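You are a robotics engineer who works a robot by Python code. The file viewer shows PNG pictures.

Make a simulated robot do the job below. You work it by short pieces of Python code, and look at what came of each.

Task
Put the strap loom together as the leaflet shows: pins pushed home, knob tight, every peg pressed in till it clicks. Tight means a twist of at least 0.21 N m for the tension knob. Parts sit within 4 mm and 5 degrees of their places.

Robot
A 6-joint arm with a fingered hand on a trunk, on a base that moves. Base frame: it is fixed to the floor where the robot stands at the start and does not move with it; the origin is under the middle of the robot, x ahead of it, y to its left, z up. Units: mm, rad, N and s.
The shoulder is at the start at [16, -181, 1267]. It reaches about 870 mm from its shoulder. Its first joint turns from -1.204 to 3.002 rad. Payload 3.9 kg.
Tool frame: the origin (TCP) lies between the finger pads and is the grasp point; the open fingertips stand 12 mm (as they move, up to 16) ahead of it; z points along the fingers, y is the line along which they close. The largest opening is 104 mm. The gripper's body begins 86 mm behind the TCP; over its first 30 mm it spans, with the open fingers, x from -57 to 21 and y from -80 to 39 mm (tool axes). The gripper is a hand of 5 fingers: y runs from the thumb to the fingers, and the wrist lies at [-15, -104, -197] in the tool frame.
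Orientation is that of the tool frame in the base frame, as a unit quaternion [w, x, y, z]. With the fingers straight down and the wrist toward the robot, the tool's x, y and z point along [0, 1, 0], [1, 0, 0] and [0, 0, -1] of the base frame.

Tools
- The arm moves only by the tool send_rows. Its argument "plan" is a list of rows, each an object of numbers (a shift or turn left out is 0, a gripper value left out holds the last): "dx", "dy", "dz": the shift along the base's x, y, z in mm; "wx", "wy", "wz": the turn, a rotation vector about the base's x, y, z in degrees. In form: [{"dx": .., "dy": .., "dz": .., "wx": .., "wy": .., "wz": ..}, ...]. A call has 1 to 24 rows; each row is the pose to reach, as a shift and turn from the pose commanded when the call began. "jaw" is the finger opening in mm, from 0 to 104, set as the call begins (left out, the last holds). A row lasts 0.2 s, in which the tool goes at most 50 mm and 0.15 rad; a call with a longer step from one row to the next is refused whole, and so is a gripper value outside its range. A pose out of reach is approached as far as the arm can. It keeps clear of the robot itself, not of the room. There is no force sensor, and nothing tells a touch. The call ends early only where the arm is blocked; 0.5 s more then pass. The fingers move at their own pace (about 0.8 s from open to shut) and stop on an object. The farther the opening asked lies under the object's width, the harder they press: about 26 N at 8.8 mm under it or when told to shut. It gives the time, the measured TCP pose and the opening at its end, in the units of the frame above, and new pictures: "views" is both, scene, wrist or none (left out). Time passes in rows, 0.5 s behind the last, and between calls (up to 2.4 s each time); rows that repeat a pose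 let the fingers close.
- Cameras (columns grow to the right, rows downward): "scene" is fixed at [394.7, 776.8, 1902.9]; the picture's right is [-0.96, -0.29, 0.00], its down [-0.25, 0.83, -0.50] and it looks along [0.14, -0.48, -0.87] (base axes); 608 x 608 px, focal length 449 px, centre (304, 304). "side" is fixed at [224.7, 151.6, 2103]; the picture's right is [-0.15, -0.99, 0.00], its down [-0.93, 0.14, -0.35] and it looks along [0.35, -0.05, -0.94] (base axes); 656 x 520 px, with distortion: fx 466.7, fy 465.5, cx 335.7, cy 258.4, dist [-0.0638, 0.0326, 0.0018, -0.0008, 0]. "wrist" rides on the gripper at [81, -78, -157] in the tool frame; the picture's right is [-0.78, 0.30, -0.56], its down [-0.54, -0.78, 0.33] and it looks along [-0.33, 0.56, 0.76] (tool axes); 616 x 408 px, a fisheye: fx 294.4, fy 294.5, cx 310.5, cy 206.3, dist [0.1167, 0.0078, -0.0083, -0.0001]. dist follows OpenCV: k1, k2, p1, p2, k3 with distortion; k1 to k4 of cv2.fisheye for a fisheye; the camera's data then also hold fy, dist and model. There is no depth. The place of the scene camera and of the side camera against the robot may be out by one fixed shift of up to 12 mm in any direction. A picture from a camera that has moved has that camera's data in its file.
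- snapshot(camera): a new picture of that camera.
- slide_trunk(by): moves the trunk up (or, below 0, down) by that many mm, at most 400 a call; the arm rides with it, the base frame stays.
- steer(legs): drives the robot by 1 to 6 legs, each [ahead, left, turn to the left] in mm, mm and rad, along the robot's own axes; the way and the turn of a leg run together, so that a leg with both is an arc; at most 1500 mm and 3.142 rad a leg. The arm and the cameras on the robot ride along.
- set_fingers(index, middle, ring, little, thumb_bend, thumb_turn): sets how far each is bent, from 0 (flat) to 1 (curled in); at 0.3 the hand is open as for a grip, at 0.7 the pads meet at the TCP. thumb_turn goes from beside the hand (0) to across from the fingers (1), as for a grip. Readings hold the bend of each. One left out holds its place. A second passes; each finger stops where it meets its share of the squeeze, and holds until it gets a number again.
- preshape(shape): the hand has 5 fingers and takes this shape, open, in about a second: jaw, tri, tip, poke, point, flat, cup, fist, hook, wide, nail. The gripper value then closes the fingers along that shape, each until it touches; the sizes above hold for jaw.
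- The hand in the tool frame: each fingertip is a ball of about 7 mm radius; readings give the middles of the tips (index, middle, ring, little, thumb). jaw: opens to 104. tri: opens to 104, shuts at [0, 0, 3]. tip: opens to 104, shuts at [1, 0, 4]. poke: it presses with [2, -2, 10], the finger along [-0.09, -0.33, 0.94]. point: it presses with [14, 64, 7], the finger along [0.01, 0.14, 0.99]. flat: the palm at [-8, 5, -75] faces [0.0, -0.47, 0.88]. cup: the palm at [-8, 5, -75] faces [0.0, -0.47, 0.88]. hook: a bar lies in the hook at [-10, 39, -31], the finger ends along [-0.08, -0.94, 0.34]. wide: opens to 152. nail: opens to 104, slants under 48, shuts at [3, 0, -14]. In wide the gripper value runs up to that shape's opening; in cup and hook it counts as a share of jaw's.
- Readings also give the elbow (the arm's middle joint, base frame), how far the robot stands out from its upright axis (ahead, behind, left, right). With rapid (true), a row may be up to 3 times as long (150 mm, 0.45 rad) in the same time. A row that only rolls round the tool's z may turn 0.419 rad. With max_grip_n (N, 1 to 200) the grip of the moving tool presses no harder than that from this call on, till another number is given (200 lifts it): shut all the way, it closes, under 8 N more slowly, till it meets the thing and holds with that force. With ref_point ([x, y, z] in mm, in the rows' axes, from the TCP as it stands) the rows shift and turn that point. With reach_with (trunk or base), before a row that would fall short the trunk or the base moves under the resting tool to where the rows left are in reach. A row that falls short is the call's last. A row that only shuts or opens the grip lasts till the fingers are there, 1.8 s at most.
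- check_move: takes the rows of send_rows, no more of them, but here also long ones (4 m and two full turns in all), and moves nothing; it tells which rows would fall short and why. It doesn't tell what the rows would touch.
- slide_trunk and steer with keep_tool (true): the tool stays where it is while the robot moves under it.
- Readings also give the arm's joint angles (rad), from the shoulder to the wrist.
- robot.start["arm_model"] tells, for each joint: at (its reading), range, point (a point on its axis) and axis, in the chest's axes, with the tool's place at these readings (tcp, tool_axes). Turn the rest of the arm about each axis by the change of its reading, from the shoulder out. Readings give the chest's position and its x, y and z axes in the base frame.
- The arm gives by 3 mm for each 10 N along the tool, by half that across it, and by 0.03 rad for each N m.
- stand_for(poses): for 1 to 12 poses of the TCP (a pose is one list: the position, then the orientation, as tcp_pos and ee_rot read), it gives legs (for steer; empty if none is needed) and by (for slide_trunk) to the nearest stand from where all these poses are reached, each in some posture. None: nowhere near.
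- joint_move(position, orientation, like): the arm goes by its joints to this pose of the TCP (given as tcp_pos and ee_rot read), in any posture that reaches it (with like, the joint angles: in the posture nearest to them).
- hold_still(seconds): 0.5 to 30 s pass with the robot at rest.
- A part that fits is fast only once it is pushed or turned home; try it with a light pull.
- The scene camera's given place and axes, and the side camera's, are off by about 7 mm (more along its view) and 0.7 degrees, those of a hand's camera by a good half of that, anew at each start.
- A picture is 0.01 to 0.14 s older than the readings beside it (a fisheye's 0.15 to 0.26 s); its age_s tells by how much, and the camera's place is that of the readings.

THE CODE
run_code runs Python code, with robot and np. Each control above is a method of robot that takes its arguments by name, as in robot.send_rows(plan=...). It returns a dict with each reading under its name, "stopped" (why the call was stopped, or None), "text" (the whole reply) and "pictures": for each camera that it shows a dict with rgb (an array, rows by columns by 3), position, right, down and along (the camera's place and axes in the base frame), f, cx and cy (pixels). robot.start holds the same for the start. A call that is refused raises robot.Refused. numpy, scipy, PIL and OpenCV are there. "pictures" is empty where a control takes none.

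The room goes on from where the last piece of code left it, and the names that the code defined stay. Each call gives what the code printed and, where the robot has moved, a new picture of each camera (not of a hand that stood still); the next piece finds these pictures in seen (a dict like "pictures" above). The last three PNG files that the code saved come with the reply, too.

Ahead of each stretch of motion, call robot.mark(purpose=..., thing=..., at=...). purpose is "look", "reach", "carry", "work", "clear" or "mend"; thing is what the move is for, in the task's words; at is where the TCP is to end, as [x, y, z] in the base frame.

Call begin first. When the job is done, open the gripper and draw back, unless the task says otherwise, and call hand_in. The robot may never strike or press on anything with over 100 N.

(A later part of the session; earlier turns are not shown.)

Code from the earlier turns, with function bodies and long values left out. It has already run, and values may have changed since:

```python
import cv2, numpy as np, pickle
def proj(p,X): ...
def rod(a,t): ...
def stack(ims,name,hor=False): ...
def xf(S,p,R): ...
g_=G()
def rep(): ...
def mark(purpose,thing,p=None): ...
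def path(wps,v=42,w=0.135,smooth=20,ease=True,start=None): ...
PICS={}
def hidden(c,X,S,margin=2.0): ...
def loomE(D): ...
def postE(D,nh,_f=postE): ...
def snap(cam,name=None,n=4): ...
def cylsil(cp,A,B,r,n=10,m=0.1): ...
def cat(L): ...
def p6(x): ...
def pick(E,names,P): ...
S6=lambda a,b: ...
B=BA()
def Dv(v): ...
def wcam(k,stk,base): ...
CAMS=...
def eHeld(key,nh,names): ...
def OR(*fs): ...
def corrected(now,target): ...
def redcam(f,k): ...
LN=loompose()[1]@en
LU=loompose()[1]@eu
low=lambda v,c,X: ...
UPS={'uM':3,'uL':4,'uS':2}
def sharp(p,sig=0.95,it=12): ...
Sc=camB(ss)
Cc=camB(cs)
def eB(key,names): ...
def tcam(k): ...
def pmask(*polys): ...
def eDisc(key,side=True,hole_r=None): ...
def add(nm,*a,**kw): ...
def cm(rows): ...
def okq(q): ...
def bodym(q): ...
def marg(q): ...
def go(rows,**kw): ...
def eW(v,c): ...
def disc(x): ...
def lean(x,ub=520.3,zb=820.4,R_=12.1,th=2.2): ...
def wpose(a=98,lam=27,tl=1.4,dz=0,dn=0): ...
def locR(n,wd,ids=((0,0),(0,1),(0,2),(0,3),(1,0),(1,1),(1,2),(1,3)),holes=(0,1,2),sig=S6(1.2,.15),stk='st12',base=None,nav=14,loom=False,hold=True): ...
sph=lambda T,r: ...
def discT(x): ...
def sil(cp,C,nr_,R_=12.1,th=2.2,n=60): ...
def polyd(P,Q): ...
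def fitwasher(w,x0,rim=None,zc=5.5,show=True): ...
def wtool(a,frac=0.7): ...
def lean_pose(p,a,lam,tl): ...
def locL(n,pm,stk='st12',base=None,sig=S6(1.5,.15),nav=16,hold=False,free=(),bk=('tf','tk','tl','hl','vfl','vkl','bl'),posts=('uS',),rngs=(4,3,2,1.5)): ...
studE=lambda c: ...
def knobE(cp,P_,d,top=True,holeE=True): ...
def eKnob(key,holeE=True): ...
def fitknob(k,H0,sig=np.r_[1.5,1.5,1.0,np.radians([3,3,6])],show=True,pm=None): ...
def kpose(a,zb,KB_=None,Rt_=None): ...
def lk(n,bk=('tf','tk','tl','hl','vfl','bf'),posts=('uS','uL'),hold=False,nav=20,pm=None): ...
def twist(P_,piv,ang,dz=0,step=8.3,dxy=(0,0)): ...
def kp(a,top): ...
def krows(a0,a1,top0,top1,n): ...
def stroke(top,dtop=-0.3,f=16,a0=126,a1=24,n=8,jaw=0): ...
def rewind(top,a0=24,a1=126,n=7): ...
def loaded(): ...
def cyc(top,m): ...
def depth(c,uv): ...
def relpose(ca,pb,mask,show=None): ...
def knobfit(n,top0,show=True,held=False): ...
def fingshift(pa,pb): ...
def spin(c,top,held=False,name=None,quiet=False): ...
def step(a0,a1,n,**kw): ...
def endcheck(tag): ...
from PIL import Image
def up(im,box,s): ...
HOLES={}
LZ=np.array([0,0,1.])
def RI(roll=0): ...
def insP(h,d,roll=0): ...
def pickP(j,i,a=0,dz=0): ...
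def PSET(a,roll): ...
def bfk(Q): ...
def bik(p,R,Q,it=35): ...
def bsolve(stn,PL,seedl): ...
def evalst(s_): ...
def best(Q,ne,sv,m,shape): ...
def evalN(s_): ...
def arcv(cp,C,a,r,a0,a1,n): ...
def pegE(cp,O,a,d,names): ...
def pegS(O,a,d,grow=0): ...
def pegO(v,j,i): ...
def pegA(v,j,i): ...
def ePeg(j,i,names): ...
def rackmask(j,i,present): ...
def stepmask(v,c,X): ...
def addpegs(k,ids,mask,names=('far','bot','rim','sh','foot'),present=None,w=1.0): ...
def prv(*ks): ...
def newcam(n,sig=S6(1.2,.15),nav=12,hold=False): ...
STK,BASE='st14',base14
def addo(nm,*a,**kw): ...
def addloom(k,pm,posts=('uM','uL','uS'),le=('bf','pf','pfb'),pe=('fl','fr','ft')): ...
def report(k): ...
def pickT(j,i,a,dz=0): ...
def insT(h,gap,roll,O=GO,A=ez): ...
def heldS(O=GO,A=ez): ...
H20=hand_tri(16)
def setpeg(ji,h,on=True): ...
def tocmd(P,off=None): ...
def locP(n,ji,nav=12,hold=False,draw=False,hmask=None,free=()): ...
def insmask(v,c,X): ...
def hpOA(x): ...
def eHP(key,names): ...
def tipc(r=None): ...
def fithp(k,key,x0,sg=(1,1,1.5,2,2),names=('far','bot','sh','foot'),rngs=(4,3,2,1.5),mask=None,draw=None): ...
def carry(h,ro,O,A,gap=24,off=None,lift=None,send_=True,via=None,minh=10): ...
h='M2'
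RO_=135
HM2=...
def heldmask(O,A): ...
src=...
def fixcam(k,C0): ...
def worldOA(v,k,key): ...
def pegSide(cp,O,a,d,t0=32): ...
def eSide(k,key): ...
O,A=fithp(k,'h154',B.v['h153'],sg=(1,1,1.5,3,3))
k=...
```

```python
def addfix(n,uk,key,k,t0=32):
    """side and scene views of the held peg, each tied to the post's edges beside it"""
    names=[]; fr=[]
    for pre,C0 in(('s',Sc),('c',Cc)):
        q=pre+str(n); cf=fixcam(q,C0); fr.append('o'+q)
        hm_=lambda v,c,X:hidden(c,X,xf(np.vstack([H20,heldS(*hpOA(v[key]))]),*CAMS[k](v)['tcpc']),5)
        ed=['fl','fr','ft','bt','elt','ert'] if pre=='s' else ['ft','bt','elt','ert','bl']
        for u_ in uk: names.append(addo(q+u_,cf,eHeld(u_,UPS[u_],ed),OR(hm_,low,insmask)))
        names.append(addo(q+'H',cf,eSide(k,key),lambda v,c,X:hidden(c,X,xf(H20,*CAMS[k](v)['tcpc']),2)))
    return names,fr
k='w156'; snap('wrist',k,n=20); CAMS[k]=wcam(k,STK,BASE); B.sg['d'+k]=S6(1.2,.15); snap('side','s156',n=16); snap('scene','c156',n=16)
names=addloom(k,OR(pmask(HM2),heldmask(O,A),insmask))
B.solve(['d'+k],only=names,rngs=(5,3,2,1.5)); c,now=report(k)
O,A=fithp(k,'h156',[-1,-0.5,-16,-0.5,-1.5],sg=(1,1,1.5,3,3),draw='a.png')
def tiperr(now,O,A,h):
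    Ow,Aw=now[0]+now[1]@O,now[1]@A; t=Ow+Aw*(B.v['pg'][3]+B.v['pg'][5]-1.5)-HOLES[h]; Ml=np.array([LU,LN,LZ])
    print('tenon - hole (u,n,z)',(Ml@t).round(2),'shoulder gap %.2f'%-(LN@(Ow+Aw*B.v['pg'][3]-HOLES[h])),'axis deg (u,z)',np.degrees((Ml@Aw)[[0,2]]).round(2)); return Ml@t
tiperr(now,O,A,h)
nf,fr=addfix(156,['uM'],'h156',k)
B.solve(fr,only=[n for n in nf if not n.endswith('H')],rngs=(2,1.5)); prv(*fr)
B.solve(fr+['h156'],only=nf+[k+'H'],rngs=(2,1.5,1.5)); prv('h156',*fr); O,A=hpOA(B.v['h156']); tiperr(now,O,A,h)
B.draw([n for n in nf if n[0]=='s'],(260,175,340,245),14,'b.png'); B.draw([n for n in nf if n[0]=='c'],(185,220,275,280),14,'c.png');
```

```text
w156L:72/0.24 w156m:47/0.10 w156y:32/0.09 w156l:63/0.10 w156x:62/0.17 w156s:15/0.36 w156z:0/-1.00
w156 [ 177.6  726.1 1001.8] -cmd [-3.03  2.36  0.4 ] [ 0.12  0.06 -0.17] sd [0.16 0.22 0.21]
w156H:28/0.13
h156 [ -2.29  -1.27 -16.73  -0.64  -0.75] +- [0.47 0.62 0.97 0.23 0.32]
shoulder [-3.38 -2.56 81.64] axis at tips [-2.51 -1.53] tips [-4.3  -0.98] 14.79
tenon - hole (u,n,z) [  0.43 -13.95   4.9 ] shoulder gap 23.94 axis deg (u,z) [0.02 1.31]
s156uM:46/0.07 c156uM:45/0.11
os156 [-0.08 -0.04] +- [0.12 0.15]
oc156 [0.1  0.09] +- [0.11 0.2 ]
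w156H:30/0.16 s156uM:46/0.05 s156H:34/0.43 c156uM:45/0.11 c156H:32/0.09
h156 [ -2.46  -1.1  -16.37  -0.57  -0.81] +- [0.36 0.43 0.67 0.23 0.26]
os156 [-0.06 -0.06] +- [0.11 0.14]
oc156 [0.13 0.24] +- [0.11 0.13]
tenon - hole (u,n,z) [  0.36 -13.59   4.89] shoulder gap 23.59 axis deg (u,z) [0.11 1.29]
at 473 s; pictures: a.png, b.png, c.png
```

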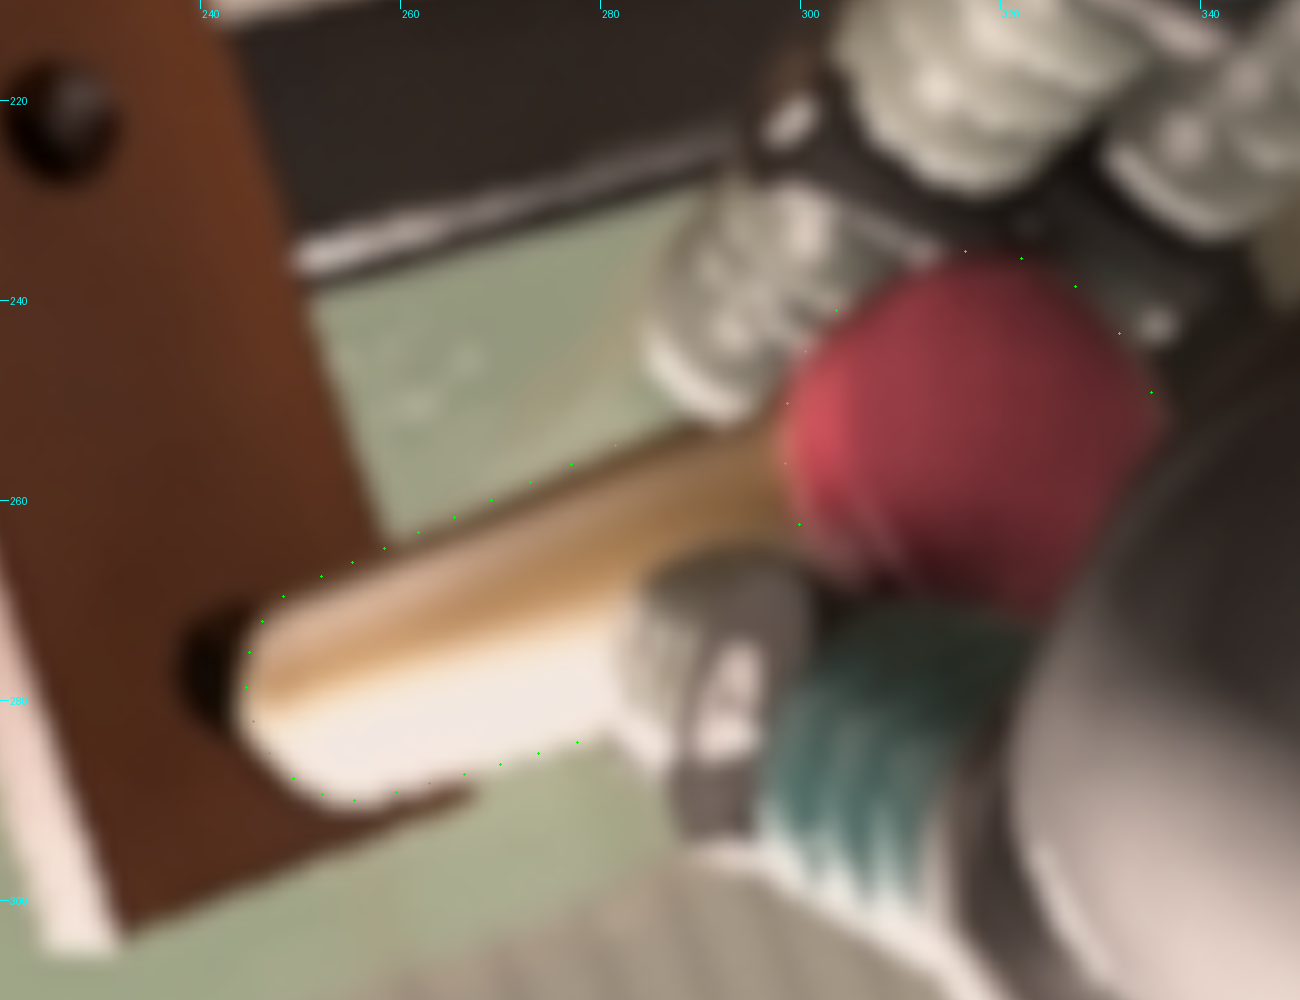

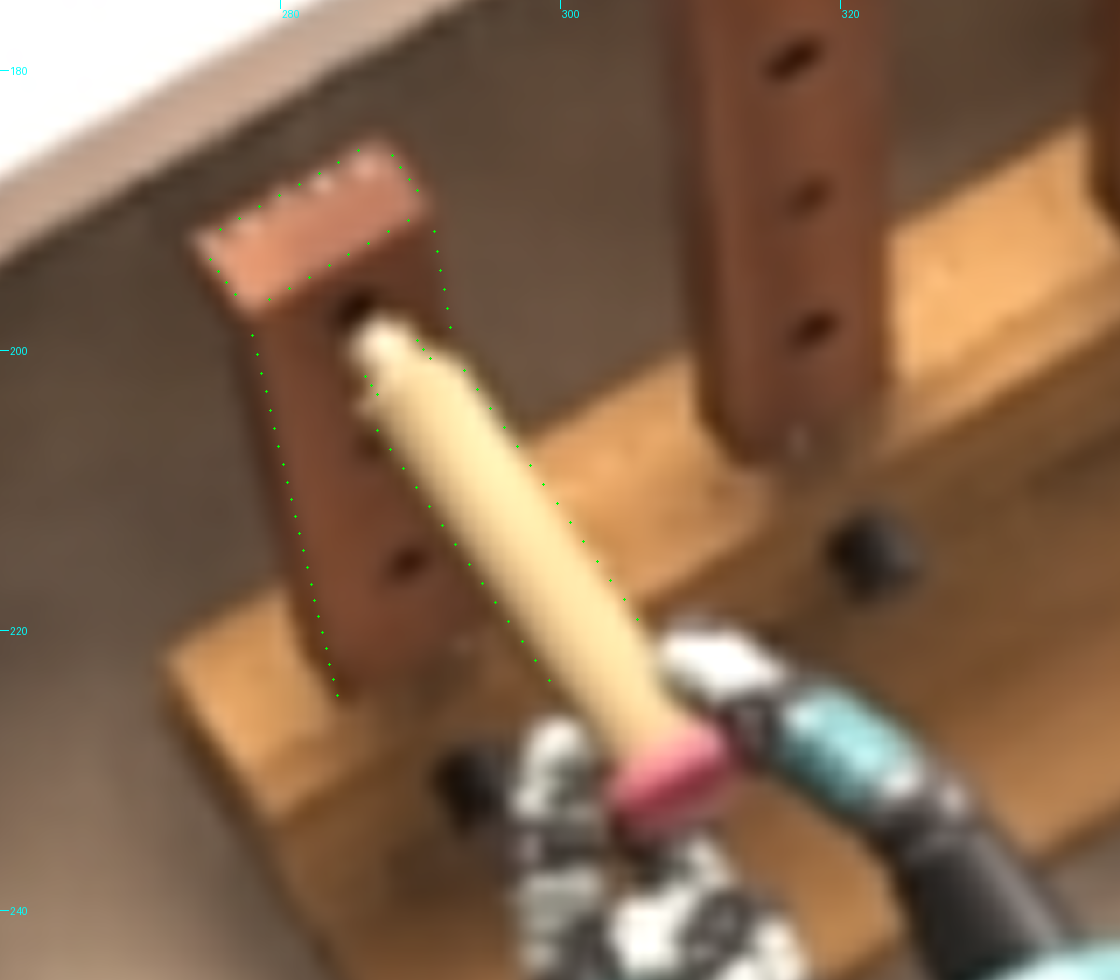

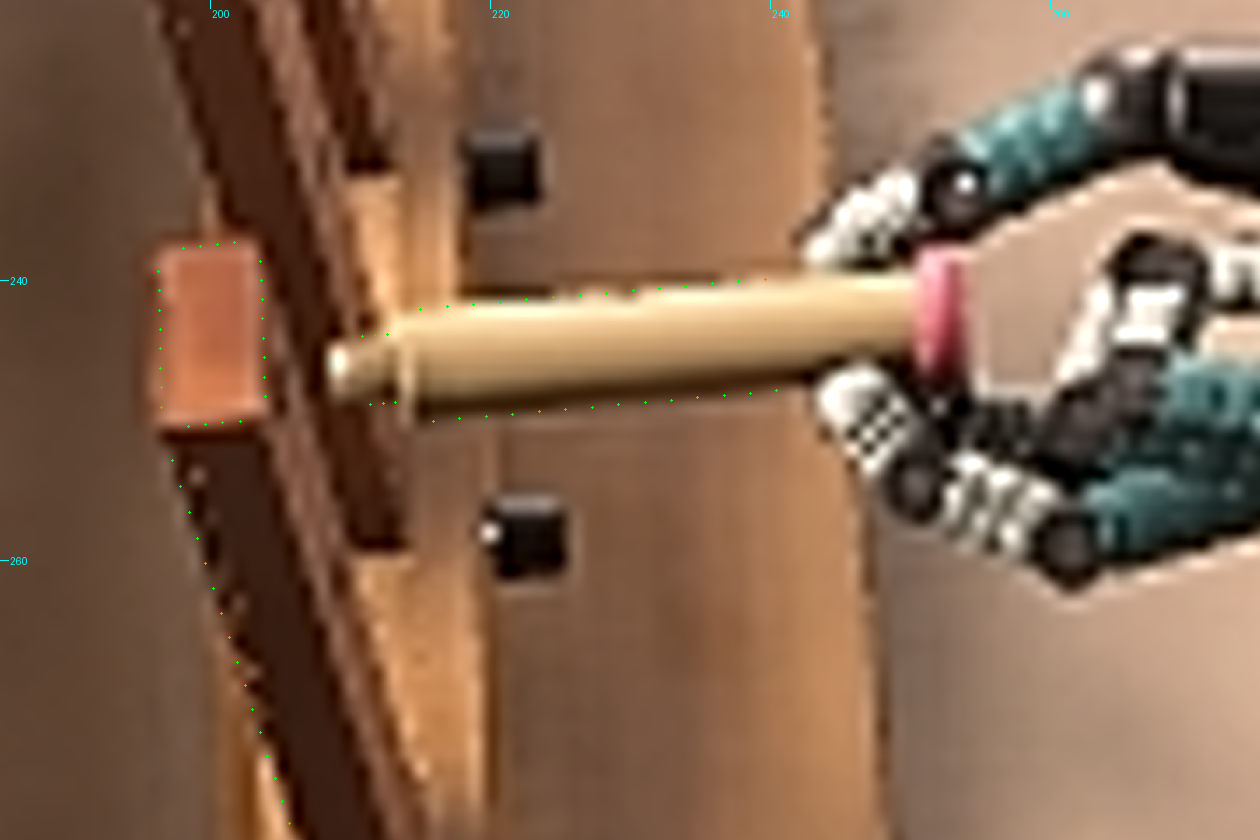

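```python
def locI(n,h,x0,hold=True,fix=True,draw=False,nav=16,sg=(1.5,1.5,1.5,3,3),posts=('uM','uL','uS'),rngs=(5,3,2,1.5)):
    k=newcam(n,nav=nav,hold=hold); key='h%d'%n; O,A=hpOA(x0)
    names=addloom(k,OR(pmask(HM2),heldmask(O,A),insmask),posts=posts)
    if h=='B': names.append(addo(k+'B',CAMS[k],eB('BK',['tf','bf','vfl','vfr']),OR(pmask(HM2),heldmask(O,A),insmask)))
    B.solve(['d'+k],only=names,rngs=(5,3,2,1.5)); c,now=report(k)
    O,A=fithp(k,key,x0,sg=sg,rngs=rngs); e=tiperr(now,O,A,h)
    if fix:
        snap('side','s%d'%n,n=12); snap('scene','c%d'%n,n=12); nf,fr=addfix(n,['u'+h[0]] if h!='B' else ['uS'],key,k)
        B.solve(fr,only=[q for q in nf if not q.endswith('H')],rngs=(2,1.5),verbose=False)
        B.solve(fr+[key],only=nf+[k+'H'],rngs=(2,1.5,1.5)); O,A=hpOA(B.v[key]); print(B.v[key].round(2)); e=tiperr(now,O,A,h)
    if draw:
        a=B.draw([k+'H'],(215,220,345,305),8); stack([a,Image.fromarray(up(PICS['s%d'%n]['rgb'],sbox(Sc,h,52,26),10)),Image.fromarray(up(PICS['c%d'%n]['rgb'],sbox(Cc,h,52,20),10))] if fix else [a],'a.png')
    return now,O,A,e
def sbox(C,h,w,hh):
    u,v=proj(C,(HOLES[h]-LN*45)[None])[0].round().astype(int); return (u-w,v-hh,u+w,v+hh)
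def step_to(now,P,n=2,**kw):
    T=corrected(now,P); rows=path([T],v=max(1,np.linalg.norm(T[0]-g_.cmd[0])/n+1e-3),smooth=0,ease=False); return go(rows,**kw)
step_to(now,insT(h,14.3,RO_,O,A))
now,O,A,e=locI(157,h,B.v['h156'],draw=True); print(g_.r['fingertips'])
```

```text
t=473.4 tcp=[179.9 735.  999. ] err=[-0.5  2.1  0.4] [ 0.2  -0.08 -0.18]deg open=10.4 q=[ 0.66  0.04  1.26  0.12 -0.78 -2.32] stop=None
w157L:64/0.18 w157m:48/0.11 w157y:32/0.11 w157l:58/0.11 w157x:60/0.15 w157s:13/0.29 w157z:0/-1.00
w157 [177.4 734.8 999.7] -cmd [-2.97  1.87  1.11] [ 0.16 -0.   -0.27] sd [0.15 0.23 0.2 ]
w157H:26/0.13
h157 [ -2.89  -1.38 -16.63   0.08  -0.48] +- [0.55 0.72 1.05 0.24 0.34]
shoulder [-2.75 -2.21 81.76] axis at tips [-2.86 -1.55] tips [-3.99 -0.12] 14.21
tenon - hole (u,n,z) [ 0.55 -5.05  0.04] shoulder gap 15.05 axis deg (u,z) [ 0.34 -0.65]
w157H:27/0.14 s157uM:45/0.05 s157H:34/0.65 c157uM:46/0.11 c157H:31/0.10
[ -3.17  -0.96 -16.15   0.19  -0.69]
tenon - hole (u,n,z) [ 0.48 -4.57  0.07] shoulder gap 14.57 axis deg (u,z) [ 0.56 -0.58]
[[8.0, 7.5, 3.1], [-11.4, 12.0, 3.7], [-24.8, -4.3, -65.8], [-37.4, -5.5, -70.7], [0.2, -13.7, 2.6]]
at 474 s; pictures: scene, wrist, side, a.png
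```

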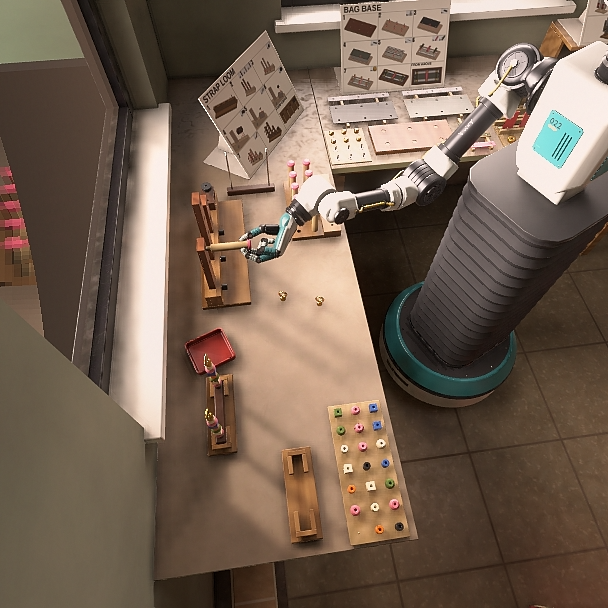

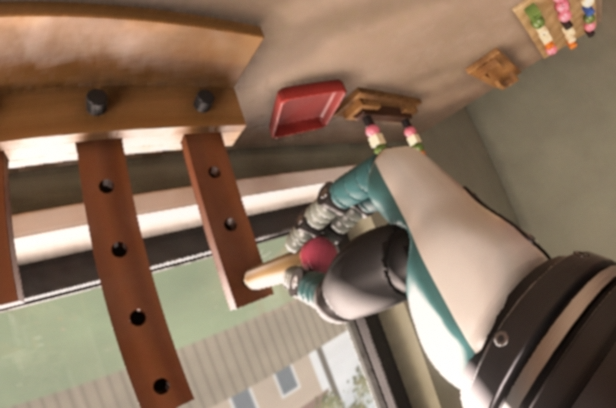

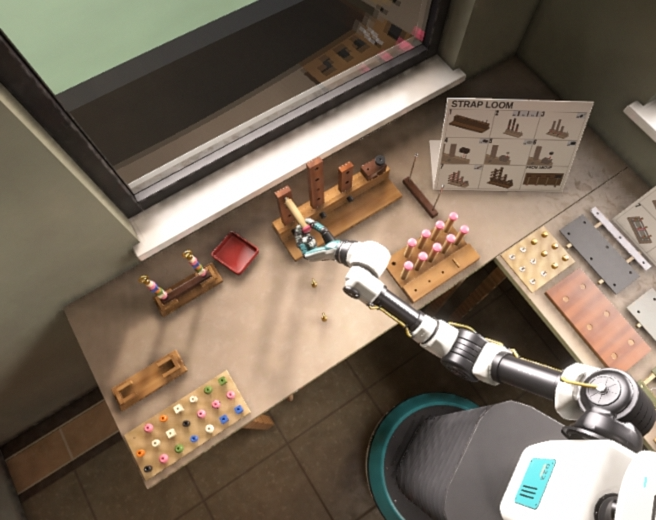

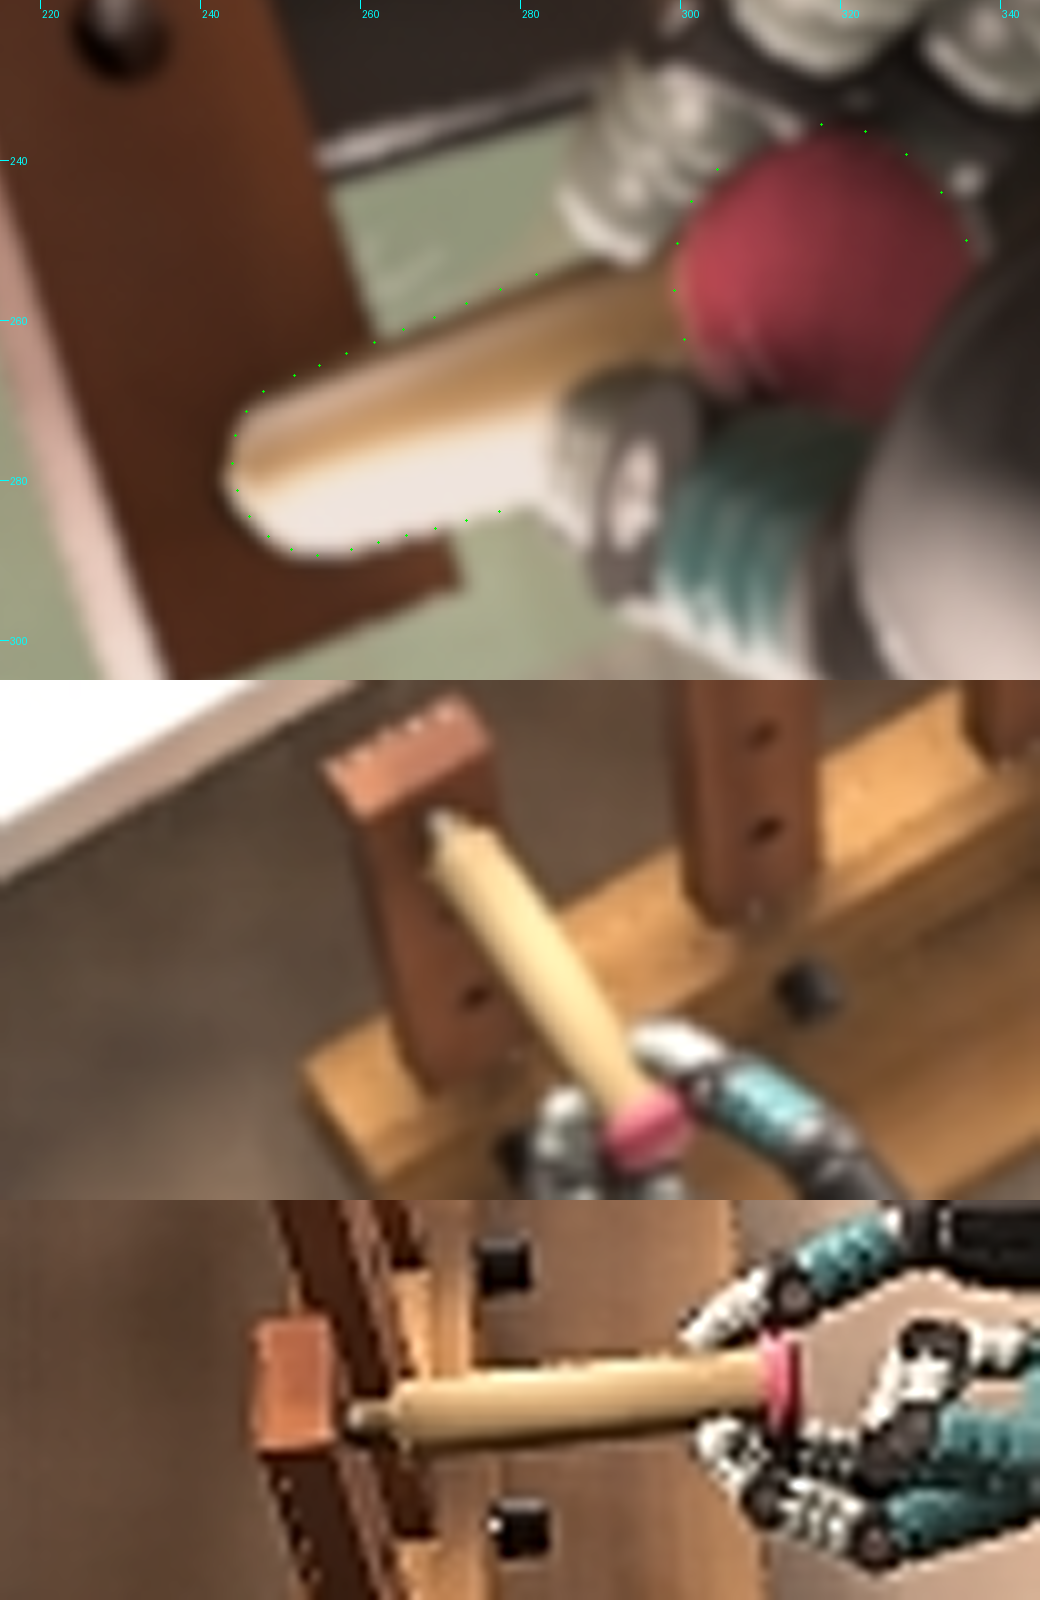

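```python
def adv(d,n=2,lat=(0,0),**kw):
    p,R=g_.cmd; l=LU*lat[0]+LZ*lat[1]
    return go([(p+LN*d*(i+1)/n+l,R) for i in range(n)],**kw)
mark('work','peg 1',g_.cmd[0]+LN*18)
adv(8.8,3,lat=(-0.4,0))
now,O,A,e=locI(158,h,B.v['h157'],draw=True,hold=False); print(g_.r['fingertips'])
```

```text
t=475.0 tcp=[179.2 742.1 997.4] err=[-0.7  0.4 -1.2] [ 0.27 -0.12 -0.13]deg open=8.8 q=[ 0.69  0.05  1.21  0.13 -0.76 -2.33] stop=None
w158L:62/0.19 w158m:47/0.44 w158y:28/0.45 w158l:57/0.15 w158x:60/0.21 w158s:8/0.34 w158z:0/-1.00
w158 [177.7 741.7 999. ] -cmd [-2.24  0.02  0.37] [ 0.36  0.04 -0.1 ] sd [0.14 0.26 0.2 ]
w158H:28/0.19
h158 [ -3.31  -0.76 -16.22   0.05  -1.03] +- [0.53 0.7  1.06 0.24 0.33]
shoulder [-3.21 -2.52 82.15] axis at tips [-3.29 -1.11] tips [-3.68 -1.1 ] 13.97
tenon - hole (u,n,z) [0.55 2.29 0.24] shoulder gap 7.71 axis deg (u,z) [ 0.53 -0.05]
w158H:28/0.19 s158uM:46/0.10 s158H:34/0.90 c158uM:46/0.51 c158H:31/0.10
[ -3.52  -0.36 -15.72   0.07  -1.19]
tenon - hole (u,n,z) [0.36 2.78 0.3 ] shoulder gap 7.22 axis deg (u,z) [0.66 0.06]
[[8.1, 6.4, 3.0], [-6.4, 12.6, 3.7], [-24.8, -4.3, -65.8], [-37.4, -5.5, -70.7], [-2.3, -15.0, 2.9]]
at 475 s; pictures: scene, wrist, side, a.png
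```

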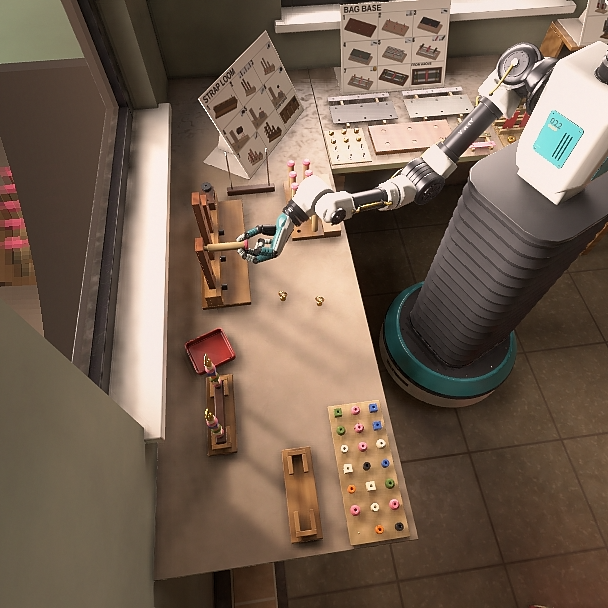

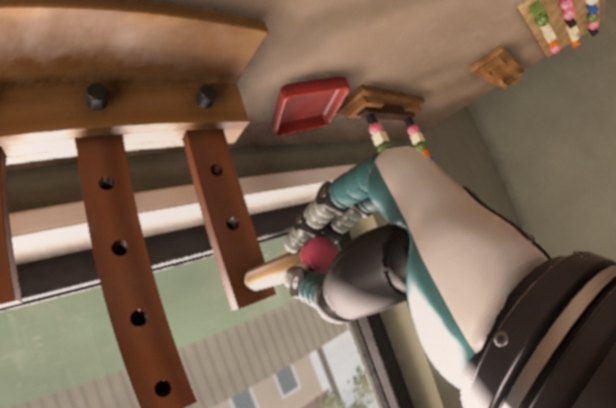

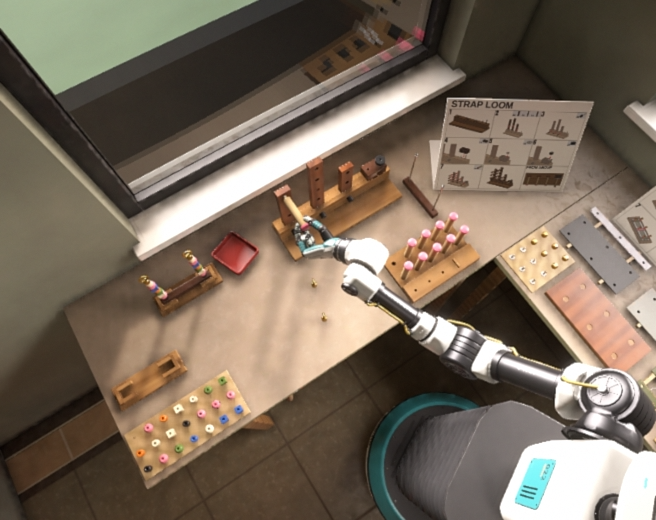

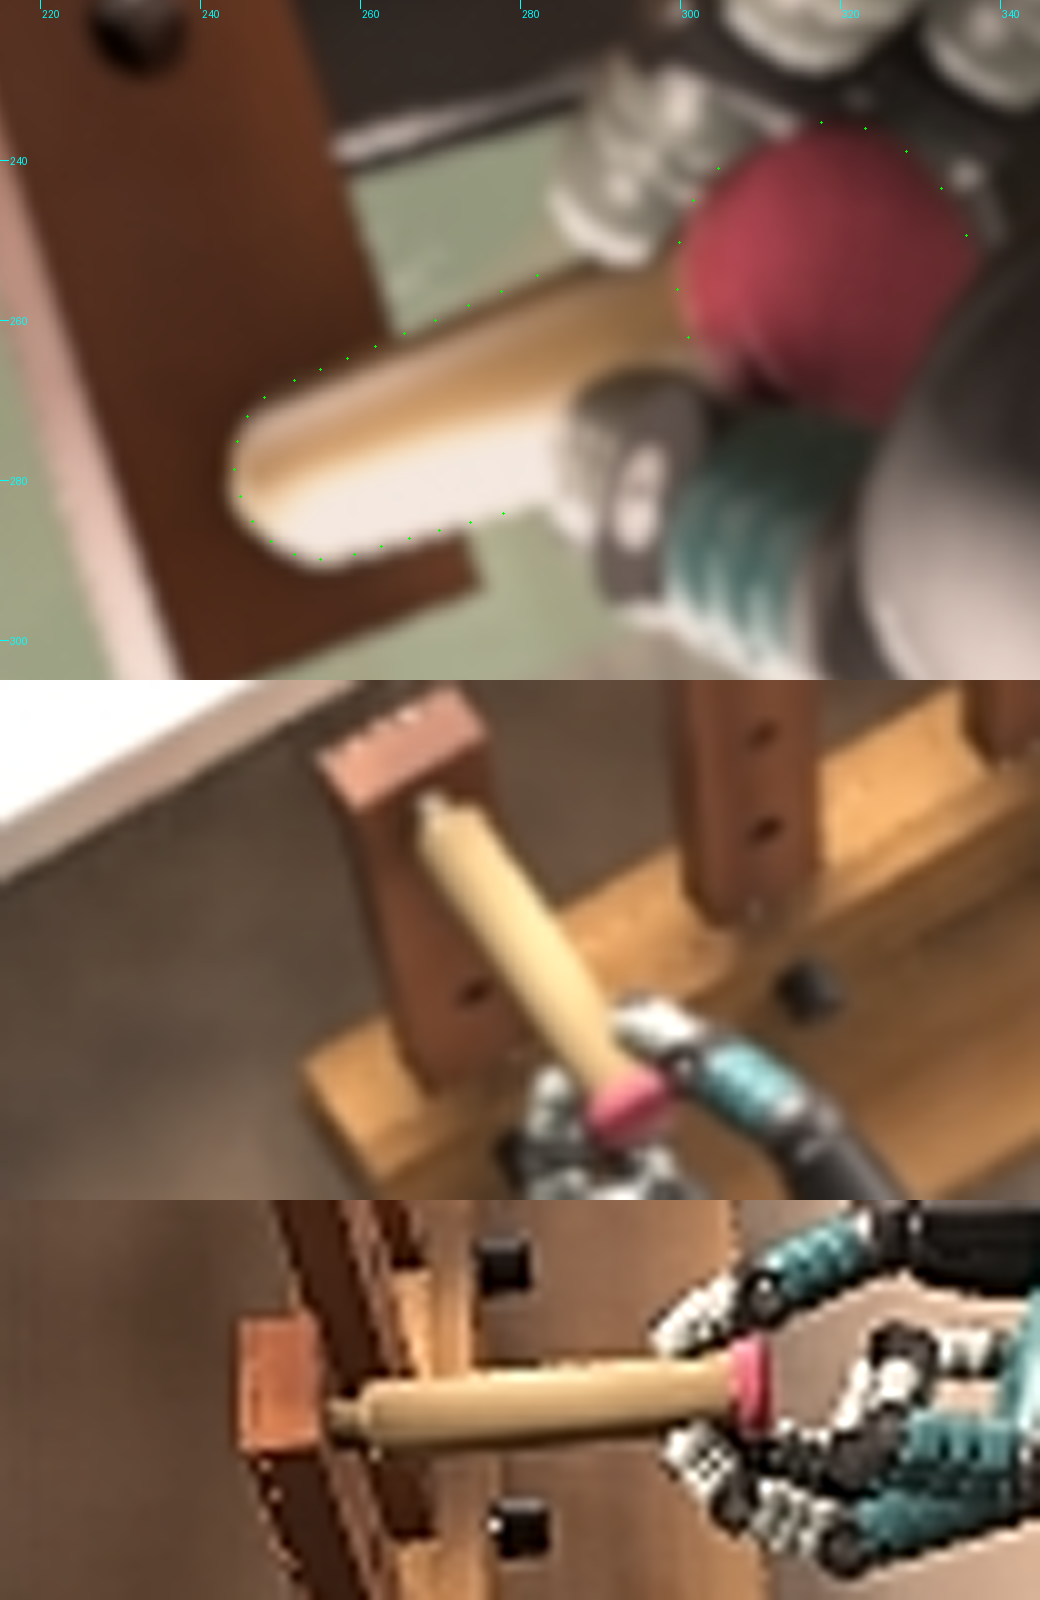

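```python
src='''
def postP(v,uk,tk):
    """post pose with a lean (tk: back in mm at 200 mm, sideways in mm at 200 mm, shift back), about its pin"""
    P=p6(v[uk]); t=v[tk]; R=rod(LU,-t[0]/200)@rod(LN,t[1]/200); c=P[0]+P[1]@np.array([0,0,25.]); return c+R@(P[0]-c)+LN*t[2],R@P[1]
def ePost(uk,tk,names): return lambda v,c:pick(postE(Dv(v),UPS[uk]),names,postP(v,uk,tk))
def holeP(v,h,tk):
    if h=='B': return HOLES['B'],LN
    P=postP(v,'u'+h[0],tk); D=Dv(v); return P[0]+P[1]@np.array([0,-D['pt']/2,D['pbot']+D['ppin']+55*int(h[1])]),P[1][:,1]
def tiperr(now,O,A,h,tk=None):
    H,Nn=holeP(B.v,h,tk) if tk else (HOLES[h],LN); Ow,Aw=now[0]+now[1]@O,now[1]@A; Zz=np.cross(LU,Nn); Ml=np.array([LU,Nn,Zz]); S=Ow+Aw*B.v['pg'][3]; gap=-(Nn@(S-H))
    t=Ml@(S+Aw*np.clip(gap,0,10)-H); print('tenon - hole u %.2f z %.2f  shoulder gap %.2f  axis deg (u,z)'%(t[0],t[2],gap),np.degrees((Ml@Aw)[[0,2]]).round(2)); return np.array([t[0],gap,t[2]])
'''
open('peg3.py','w').write(src); exec(src)
def locI(n,h,x0,hold=False,fix=True,draw=False,nav=16,sg=(1.5,1.5,1.5,3,3),rngs=(5,3,2,1.5),t0=(0,0,0),new=True,held=True):
    k=newcam(n,nav=nav,hold=hold) if new else 'w%d'%n; key='h%d'%n; O,A=hpOA(x0); uk='u'+h[0] if h!='B' else 'uS'; tk='t%d'%n; B.par(tk,t0,[2,.4,.2]); B.m[tk][:]=0
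    pm=OR(pmask(HM2),heldmask(O,A),insmask); names=addloom(k,pm,posts=[q for q in UPS if q!=uk and q not in LOOSE])
    names+=[addo(k+'T',CAMS[k],ePost(uk,tk,['fl','fr','ft']),OR(pm,low)),addo(k+'U',redcam(CAMS[k],k),ePost(uk,tk,['h*']),pm)]
    if h=='B': names.append(addo(k+'B',CAMS[k],eB('BK',['tf','bf','vfl','vfr']),pm))
    B.solve(['d'+k,tk],only=names,rngs=(5,3,2,1.5),verbose=False); c,now=report(k)
    O,A=fithp(k,key,x0,sg=sg,rngs=rngs); e=tiperr(now,O,A,h,tk)
    if fix:
        if new: snap('side','s%d'%n,n=12); snap('scene','c%d'%n,n=12)
        nf=[]; fr=[]; hm_=lambda v,c,X:hidden(c,X,xf(np.vstack([H20,heldS(*hpOA(v[key]))]),*CAMS[k](v)['tcpc']),5)
        for pre,C0 in(('s',Sc),('c',Cc)):
            q=pre+str(n); cf=fixcam(q,C0); fr.append('o'+q); B.sg['o'+q][:]=0.15
            nf.append(addo(q+'T',cf,ePost(uk,tk,['fl','fr','ft','bt','elt','ert'] if pre=='s' else ['ft','bt','elt','ert','bl']),OR(hm_,low,insmask)))
            nf.append(addo(q+'H',cf,eSide(k,key),lambda v,c,X:hidden(c,X,xf(H20,*CAMS[k](v)['tcpc']),2),w=0.3 if pre=='s' else 1))
        B.solve(fr+[key,tk,'d'+k],only=nf+names+[k+'H'],rngs=(2,1.5,1.5)); O,A=hpOA(B.v[key]); now=CAMS[k](B.v)['tcpc']; print(B.v[key].round(2),'lean',B.v[tk].round(2),'off',(now[0]-g_.cmd[0]).round(2)); e=tiperr(now,O,A,h,tk)
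    if draw:
        a=B.draw([k+'H',k+'T'],(215,220,345,305),8)
        stack([a,B.draw(['s%dT'%n,'s%dH'%n],sbox(Sc,h,40,24),13),B.draw(['c%dT'%n,'c%dH'%n],sbox(Cc,h,40,16),13)] if fix else [a],'a.png')
    return now,O,A,e
LOOSE=[]
_=locI(157,h,B.v['h157'],new=False)
now,O,A,e=locI(158,h,B.v['h158'],new=False,draw=True,t0=(2.5,0,0))
Image.fromarray(np.vstack([np.hstack([up(PICS[q]['rgb'],(190,232,225,256),20) for q in('c156','c157','c158')]),np.hstack([up(PICS[q]['rgb'],(270,184,305,212),20) for q in('s156','s157','s158')])])).save('b.png')
```

```text
w157 [177.4 735.  999.8] -cmd [-2.53 -6.75  1.18] [ 0.12 -0.01 -0.31] sd [0.15 0.28 0.21]
w157H:26/0.13
h157 [ -3.08  -1.18 -16.29   0.13  -0.55] +- [0.55 0.72 1.06 0.25 0.34]
shoulder [-2.85 -2.11 82.09] axis at tips [-3.03 -1.36] tips [-3.68 -1.1 ] 13.97
tenon - hole u 0.38 z 0.02  shoulder gap 14.89  axis deg (u,z) [ 0.45 -0.62]
w157L:64/0.19 w157l:58/0.09 w157x:60/0.13 w157s:13/0.26 w157z:0/-1.00 w157T:48/0.06 w157U:32/0.11 w157H:28/0.12 s157T:46/0.05 s157H:34/0.68 c157T:46/0.13 c157H:31/0.09
[ -3.4   -0.7  -15.69   0.19  -0.73] lean [ 0.24  0.09 -0.02] off [-2.53 -6.81  1.12]
tenon - hole u 0.12 z 0.06  shoulder gap 14.19  axis deg (u,z) [ 0.62 -0.54]
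w158 [177.5 742.3 999.1] -cmd [-2.43  0.63  0.48] [ 0.22 -0.02 -0.23] sd [0.14 0.28 0.2 ]
w158H:29/0.21
h158 [ -3.55  -0.38 -15.67   0.06  -1.17] +- [0.53 0.69 1.06 0.24 0.33]
shoulder [-3.44 -2.39 82.7 ] axis at tips [-3.53 -0.77] tips [-3.68 -1.1 ] 13.97
tenon - hole u 0.14 z 0.07  shoulder gap 9.56  axis deg (u,z) [0.77 0.83]
w158L:62/0.20 w158l:57/0.12 w158x:60/0.16 w158s:8/0.20 w158z:0/-1.00 w158T:48/0.06 w158U:32/0.18 w158H:28/0.17 s158T:45/0.05 s158H:34/0.82 c158T:46/0.19 c158H:30/0.11
[ -3.56  -0.31 -15.64   0.11  -1.24] lean [ 3.77  0.1  -0.02] off [-2.44  0.66  0.49]
tenon - hole u 0.36 z 0.04  shoulder gap 9.84  axis deg (u,z) [0.86 0.96]
at 475 s; pictures: a.png
```

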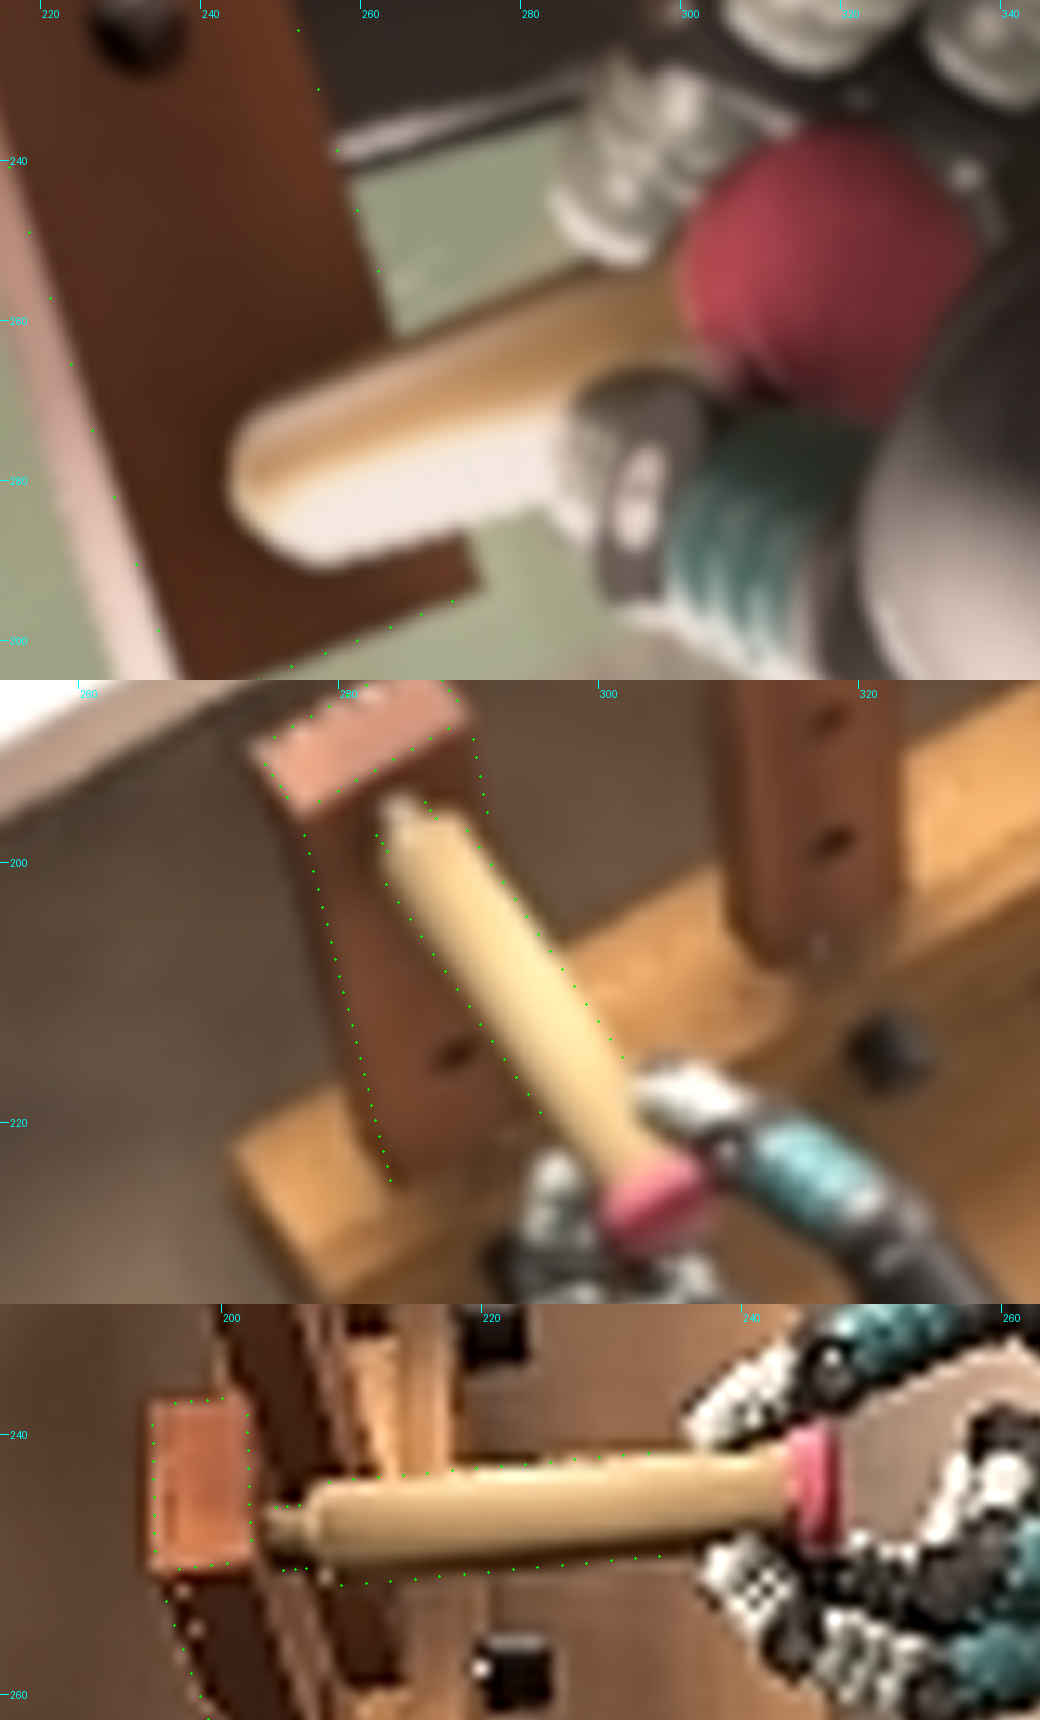

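```python
adv(3,2)
now,O,A,e=locI(159,h,B.v['h158'],draw=True,t0=B.v['t158']); print(g_.r['fingertips'])
```

```text
t=476.0 tcp=[179.4 744.3 997.6] err=[-0.4 -0.4 -1. ] [ 0.21 -0.11  0.02]deg open=9.4 q=[ 0.7   0.05  1.2   0.13 -0.76 -2.34] stop=None
w159 [176.7 744.2 999.1] -cmd [-3.2  -0.52  0.5 ] [ 0.13 -0.   -0.21] sd [0.14 0.28 0.19]
w159H:31/0.17
h159 [ -3.93   0.34 -16.91   0.53  -1.98] +- [0.52 0.66 1.02 0.23 0.3 ]
shoulder [-3.03 -3.06 81.41] axis at tips [-3.74 -0.37] tips [-5.19  0.39] 14.03
tenon - hole u 0.19 z 0.18  shoulder gap 9.03  axis deg (u,z) [1.65 0.98]
w159L:62/0.18 w159l:57/0.10 w159x:64/0.16 w159s:6/0.13 w159z:0/-1.00 w159T:48/0.06 w159U:32/0.12 w159H:31/0.24 s159T:43/0.05 s159H:34/0.81 c159T:46/0.16 c159H:31/0.14
[ -4.29   0.93 -16.14   0.58  -2.21] lean [ 3.83  0.13 -0.01] off [-3.23 -0.48  0.5 ]
tenon - hole u 0.00 z 0.23  shoulder gap 8.59  axis deg (u,z) [1.87 1.24]
[[7.8, 5.7, 2.8], [-7.0, 14.3, 3.4], [-24.8, -4.3, -65.8], [-37.4, -5.5, -70.7], [-0.4, -12.8, 2.5]]
at 476 s; pictures: scene, wrist, side, a.png
```

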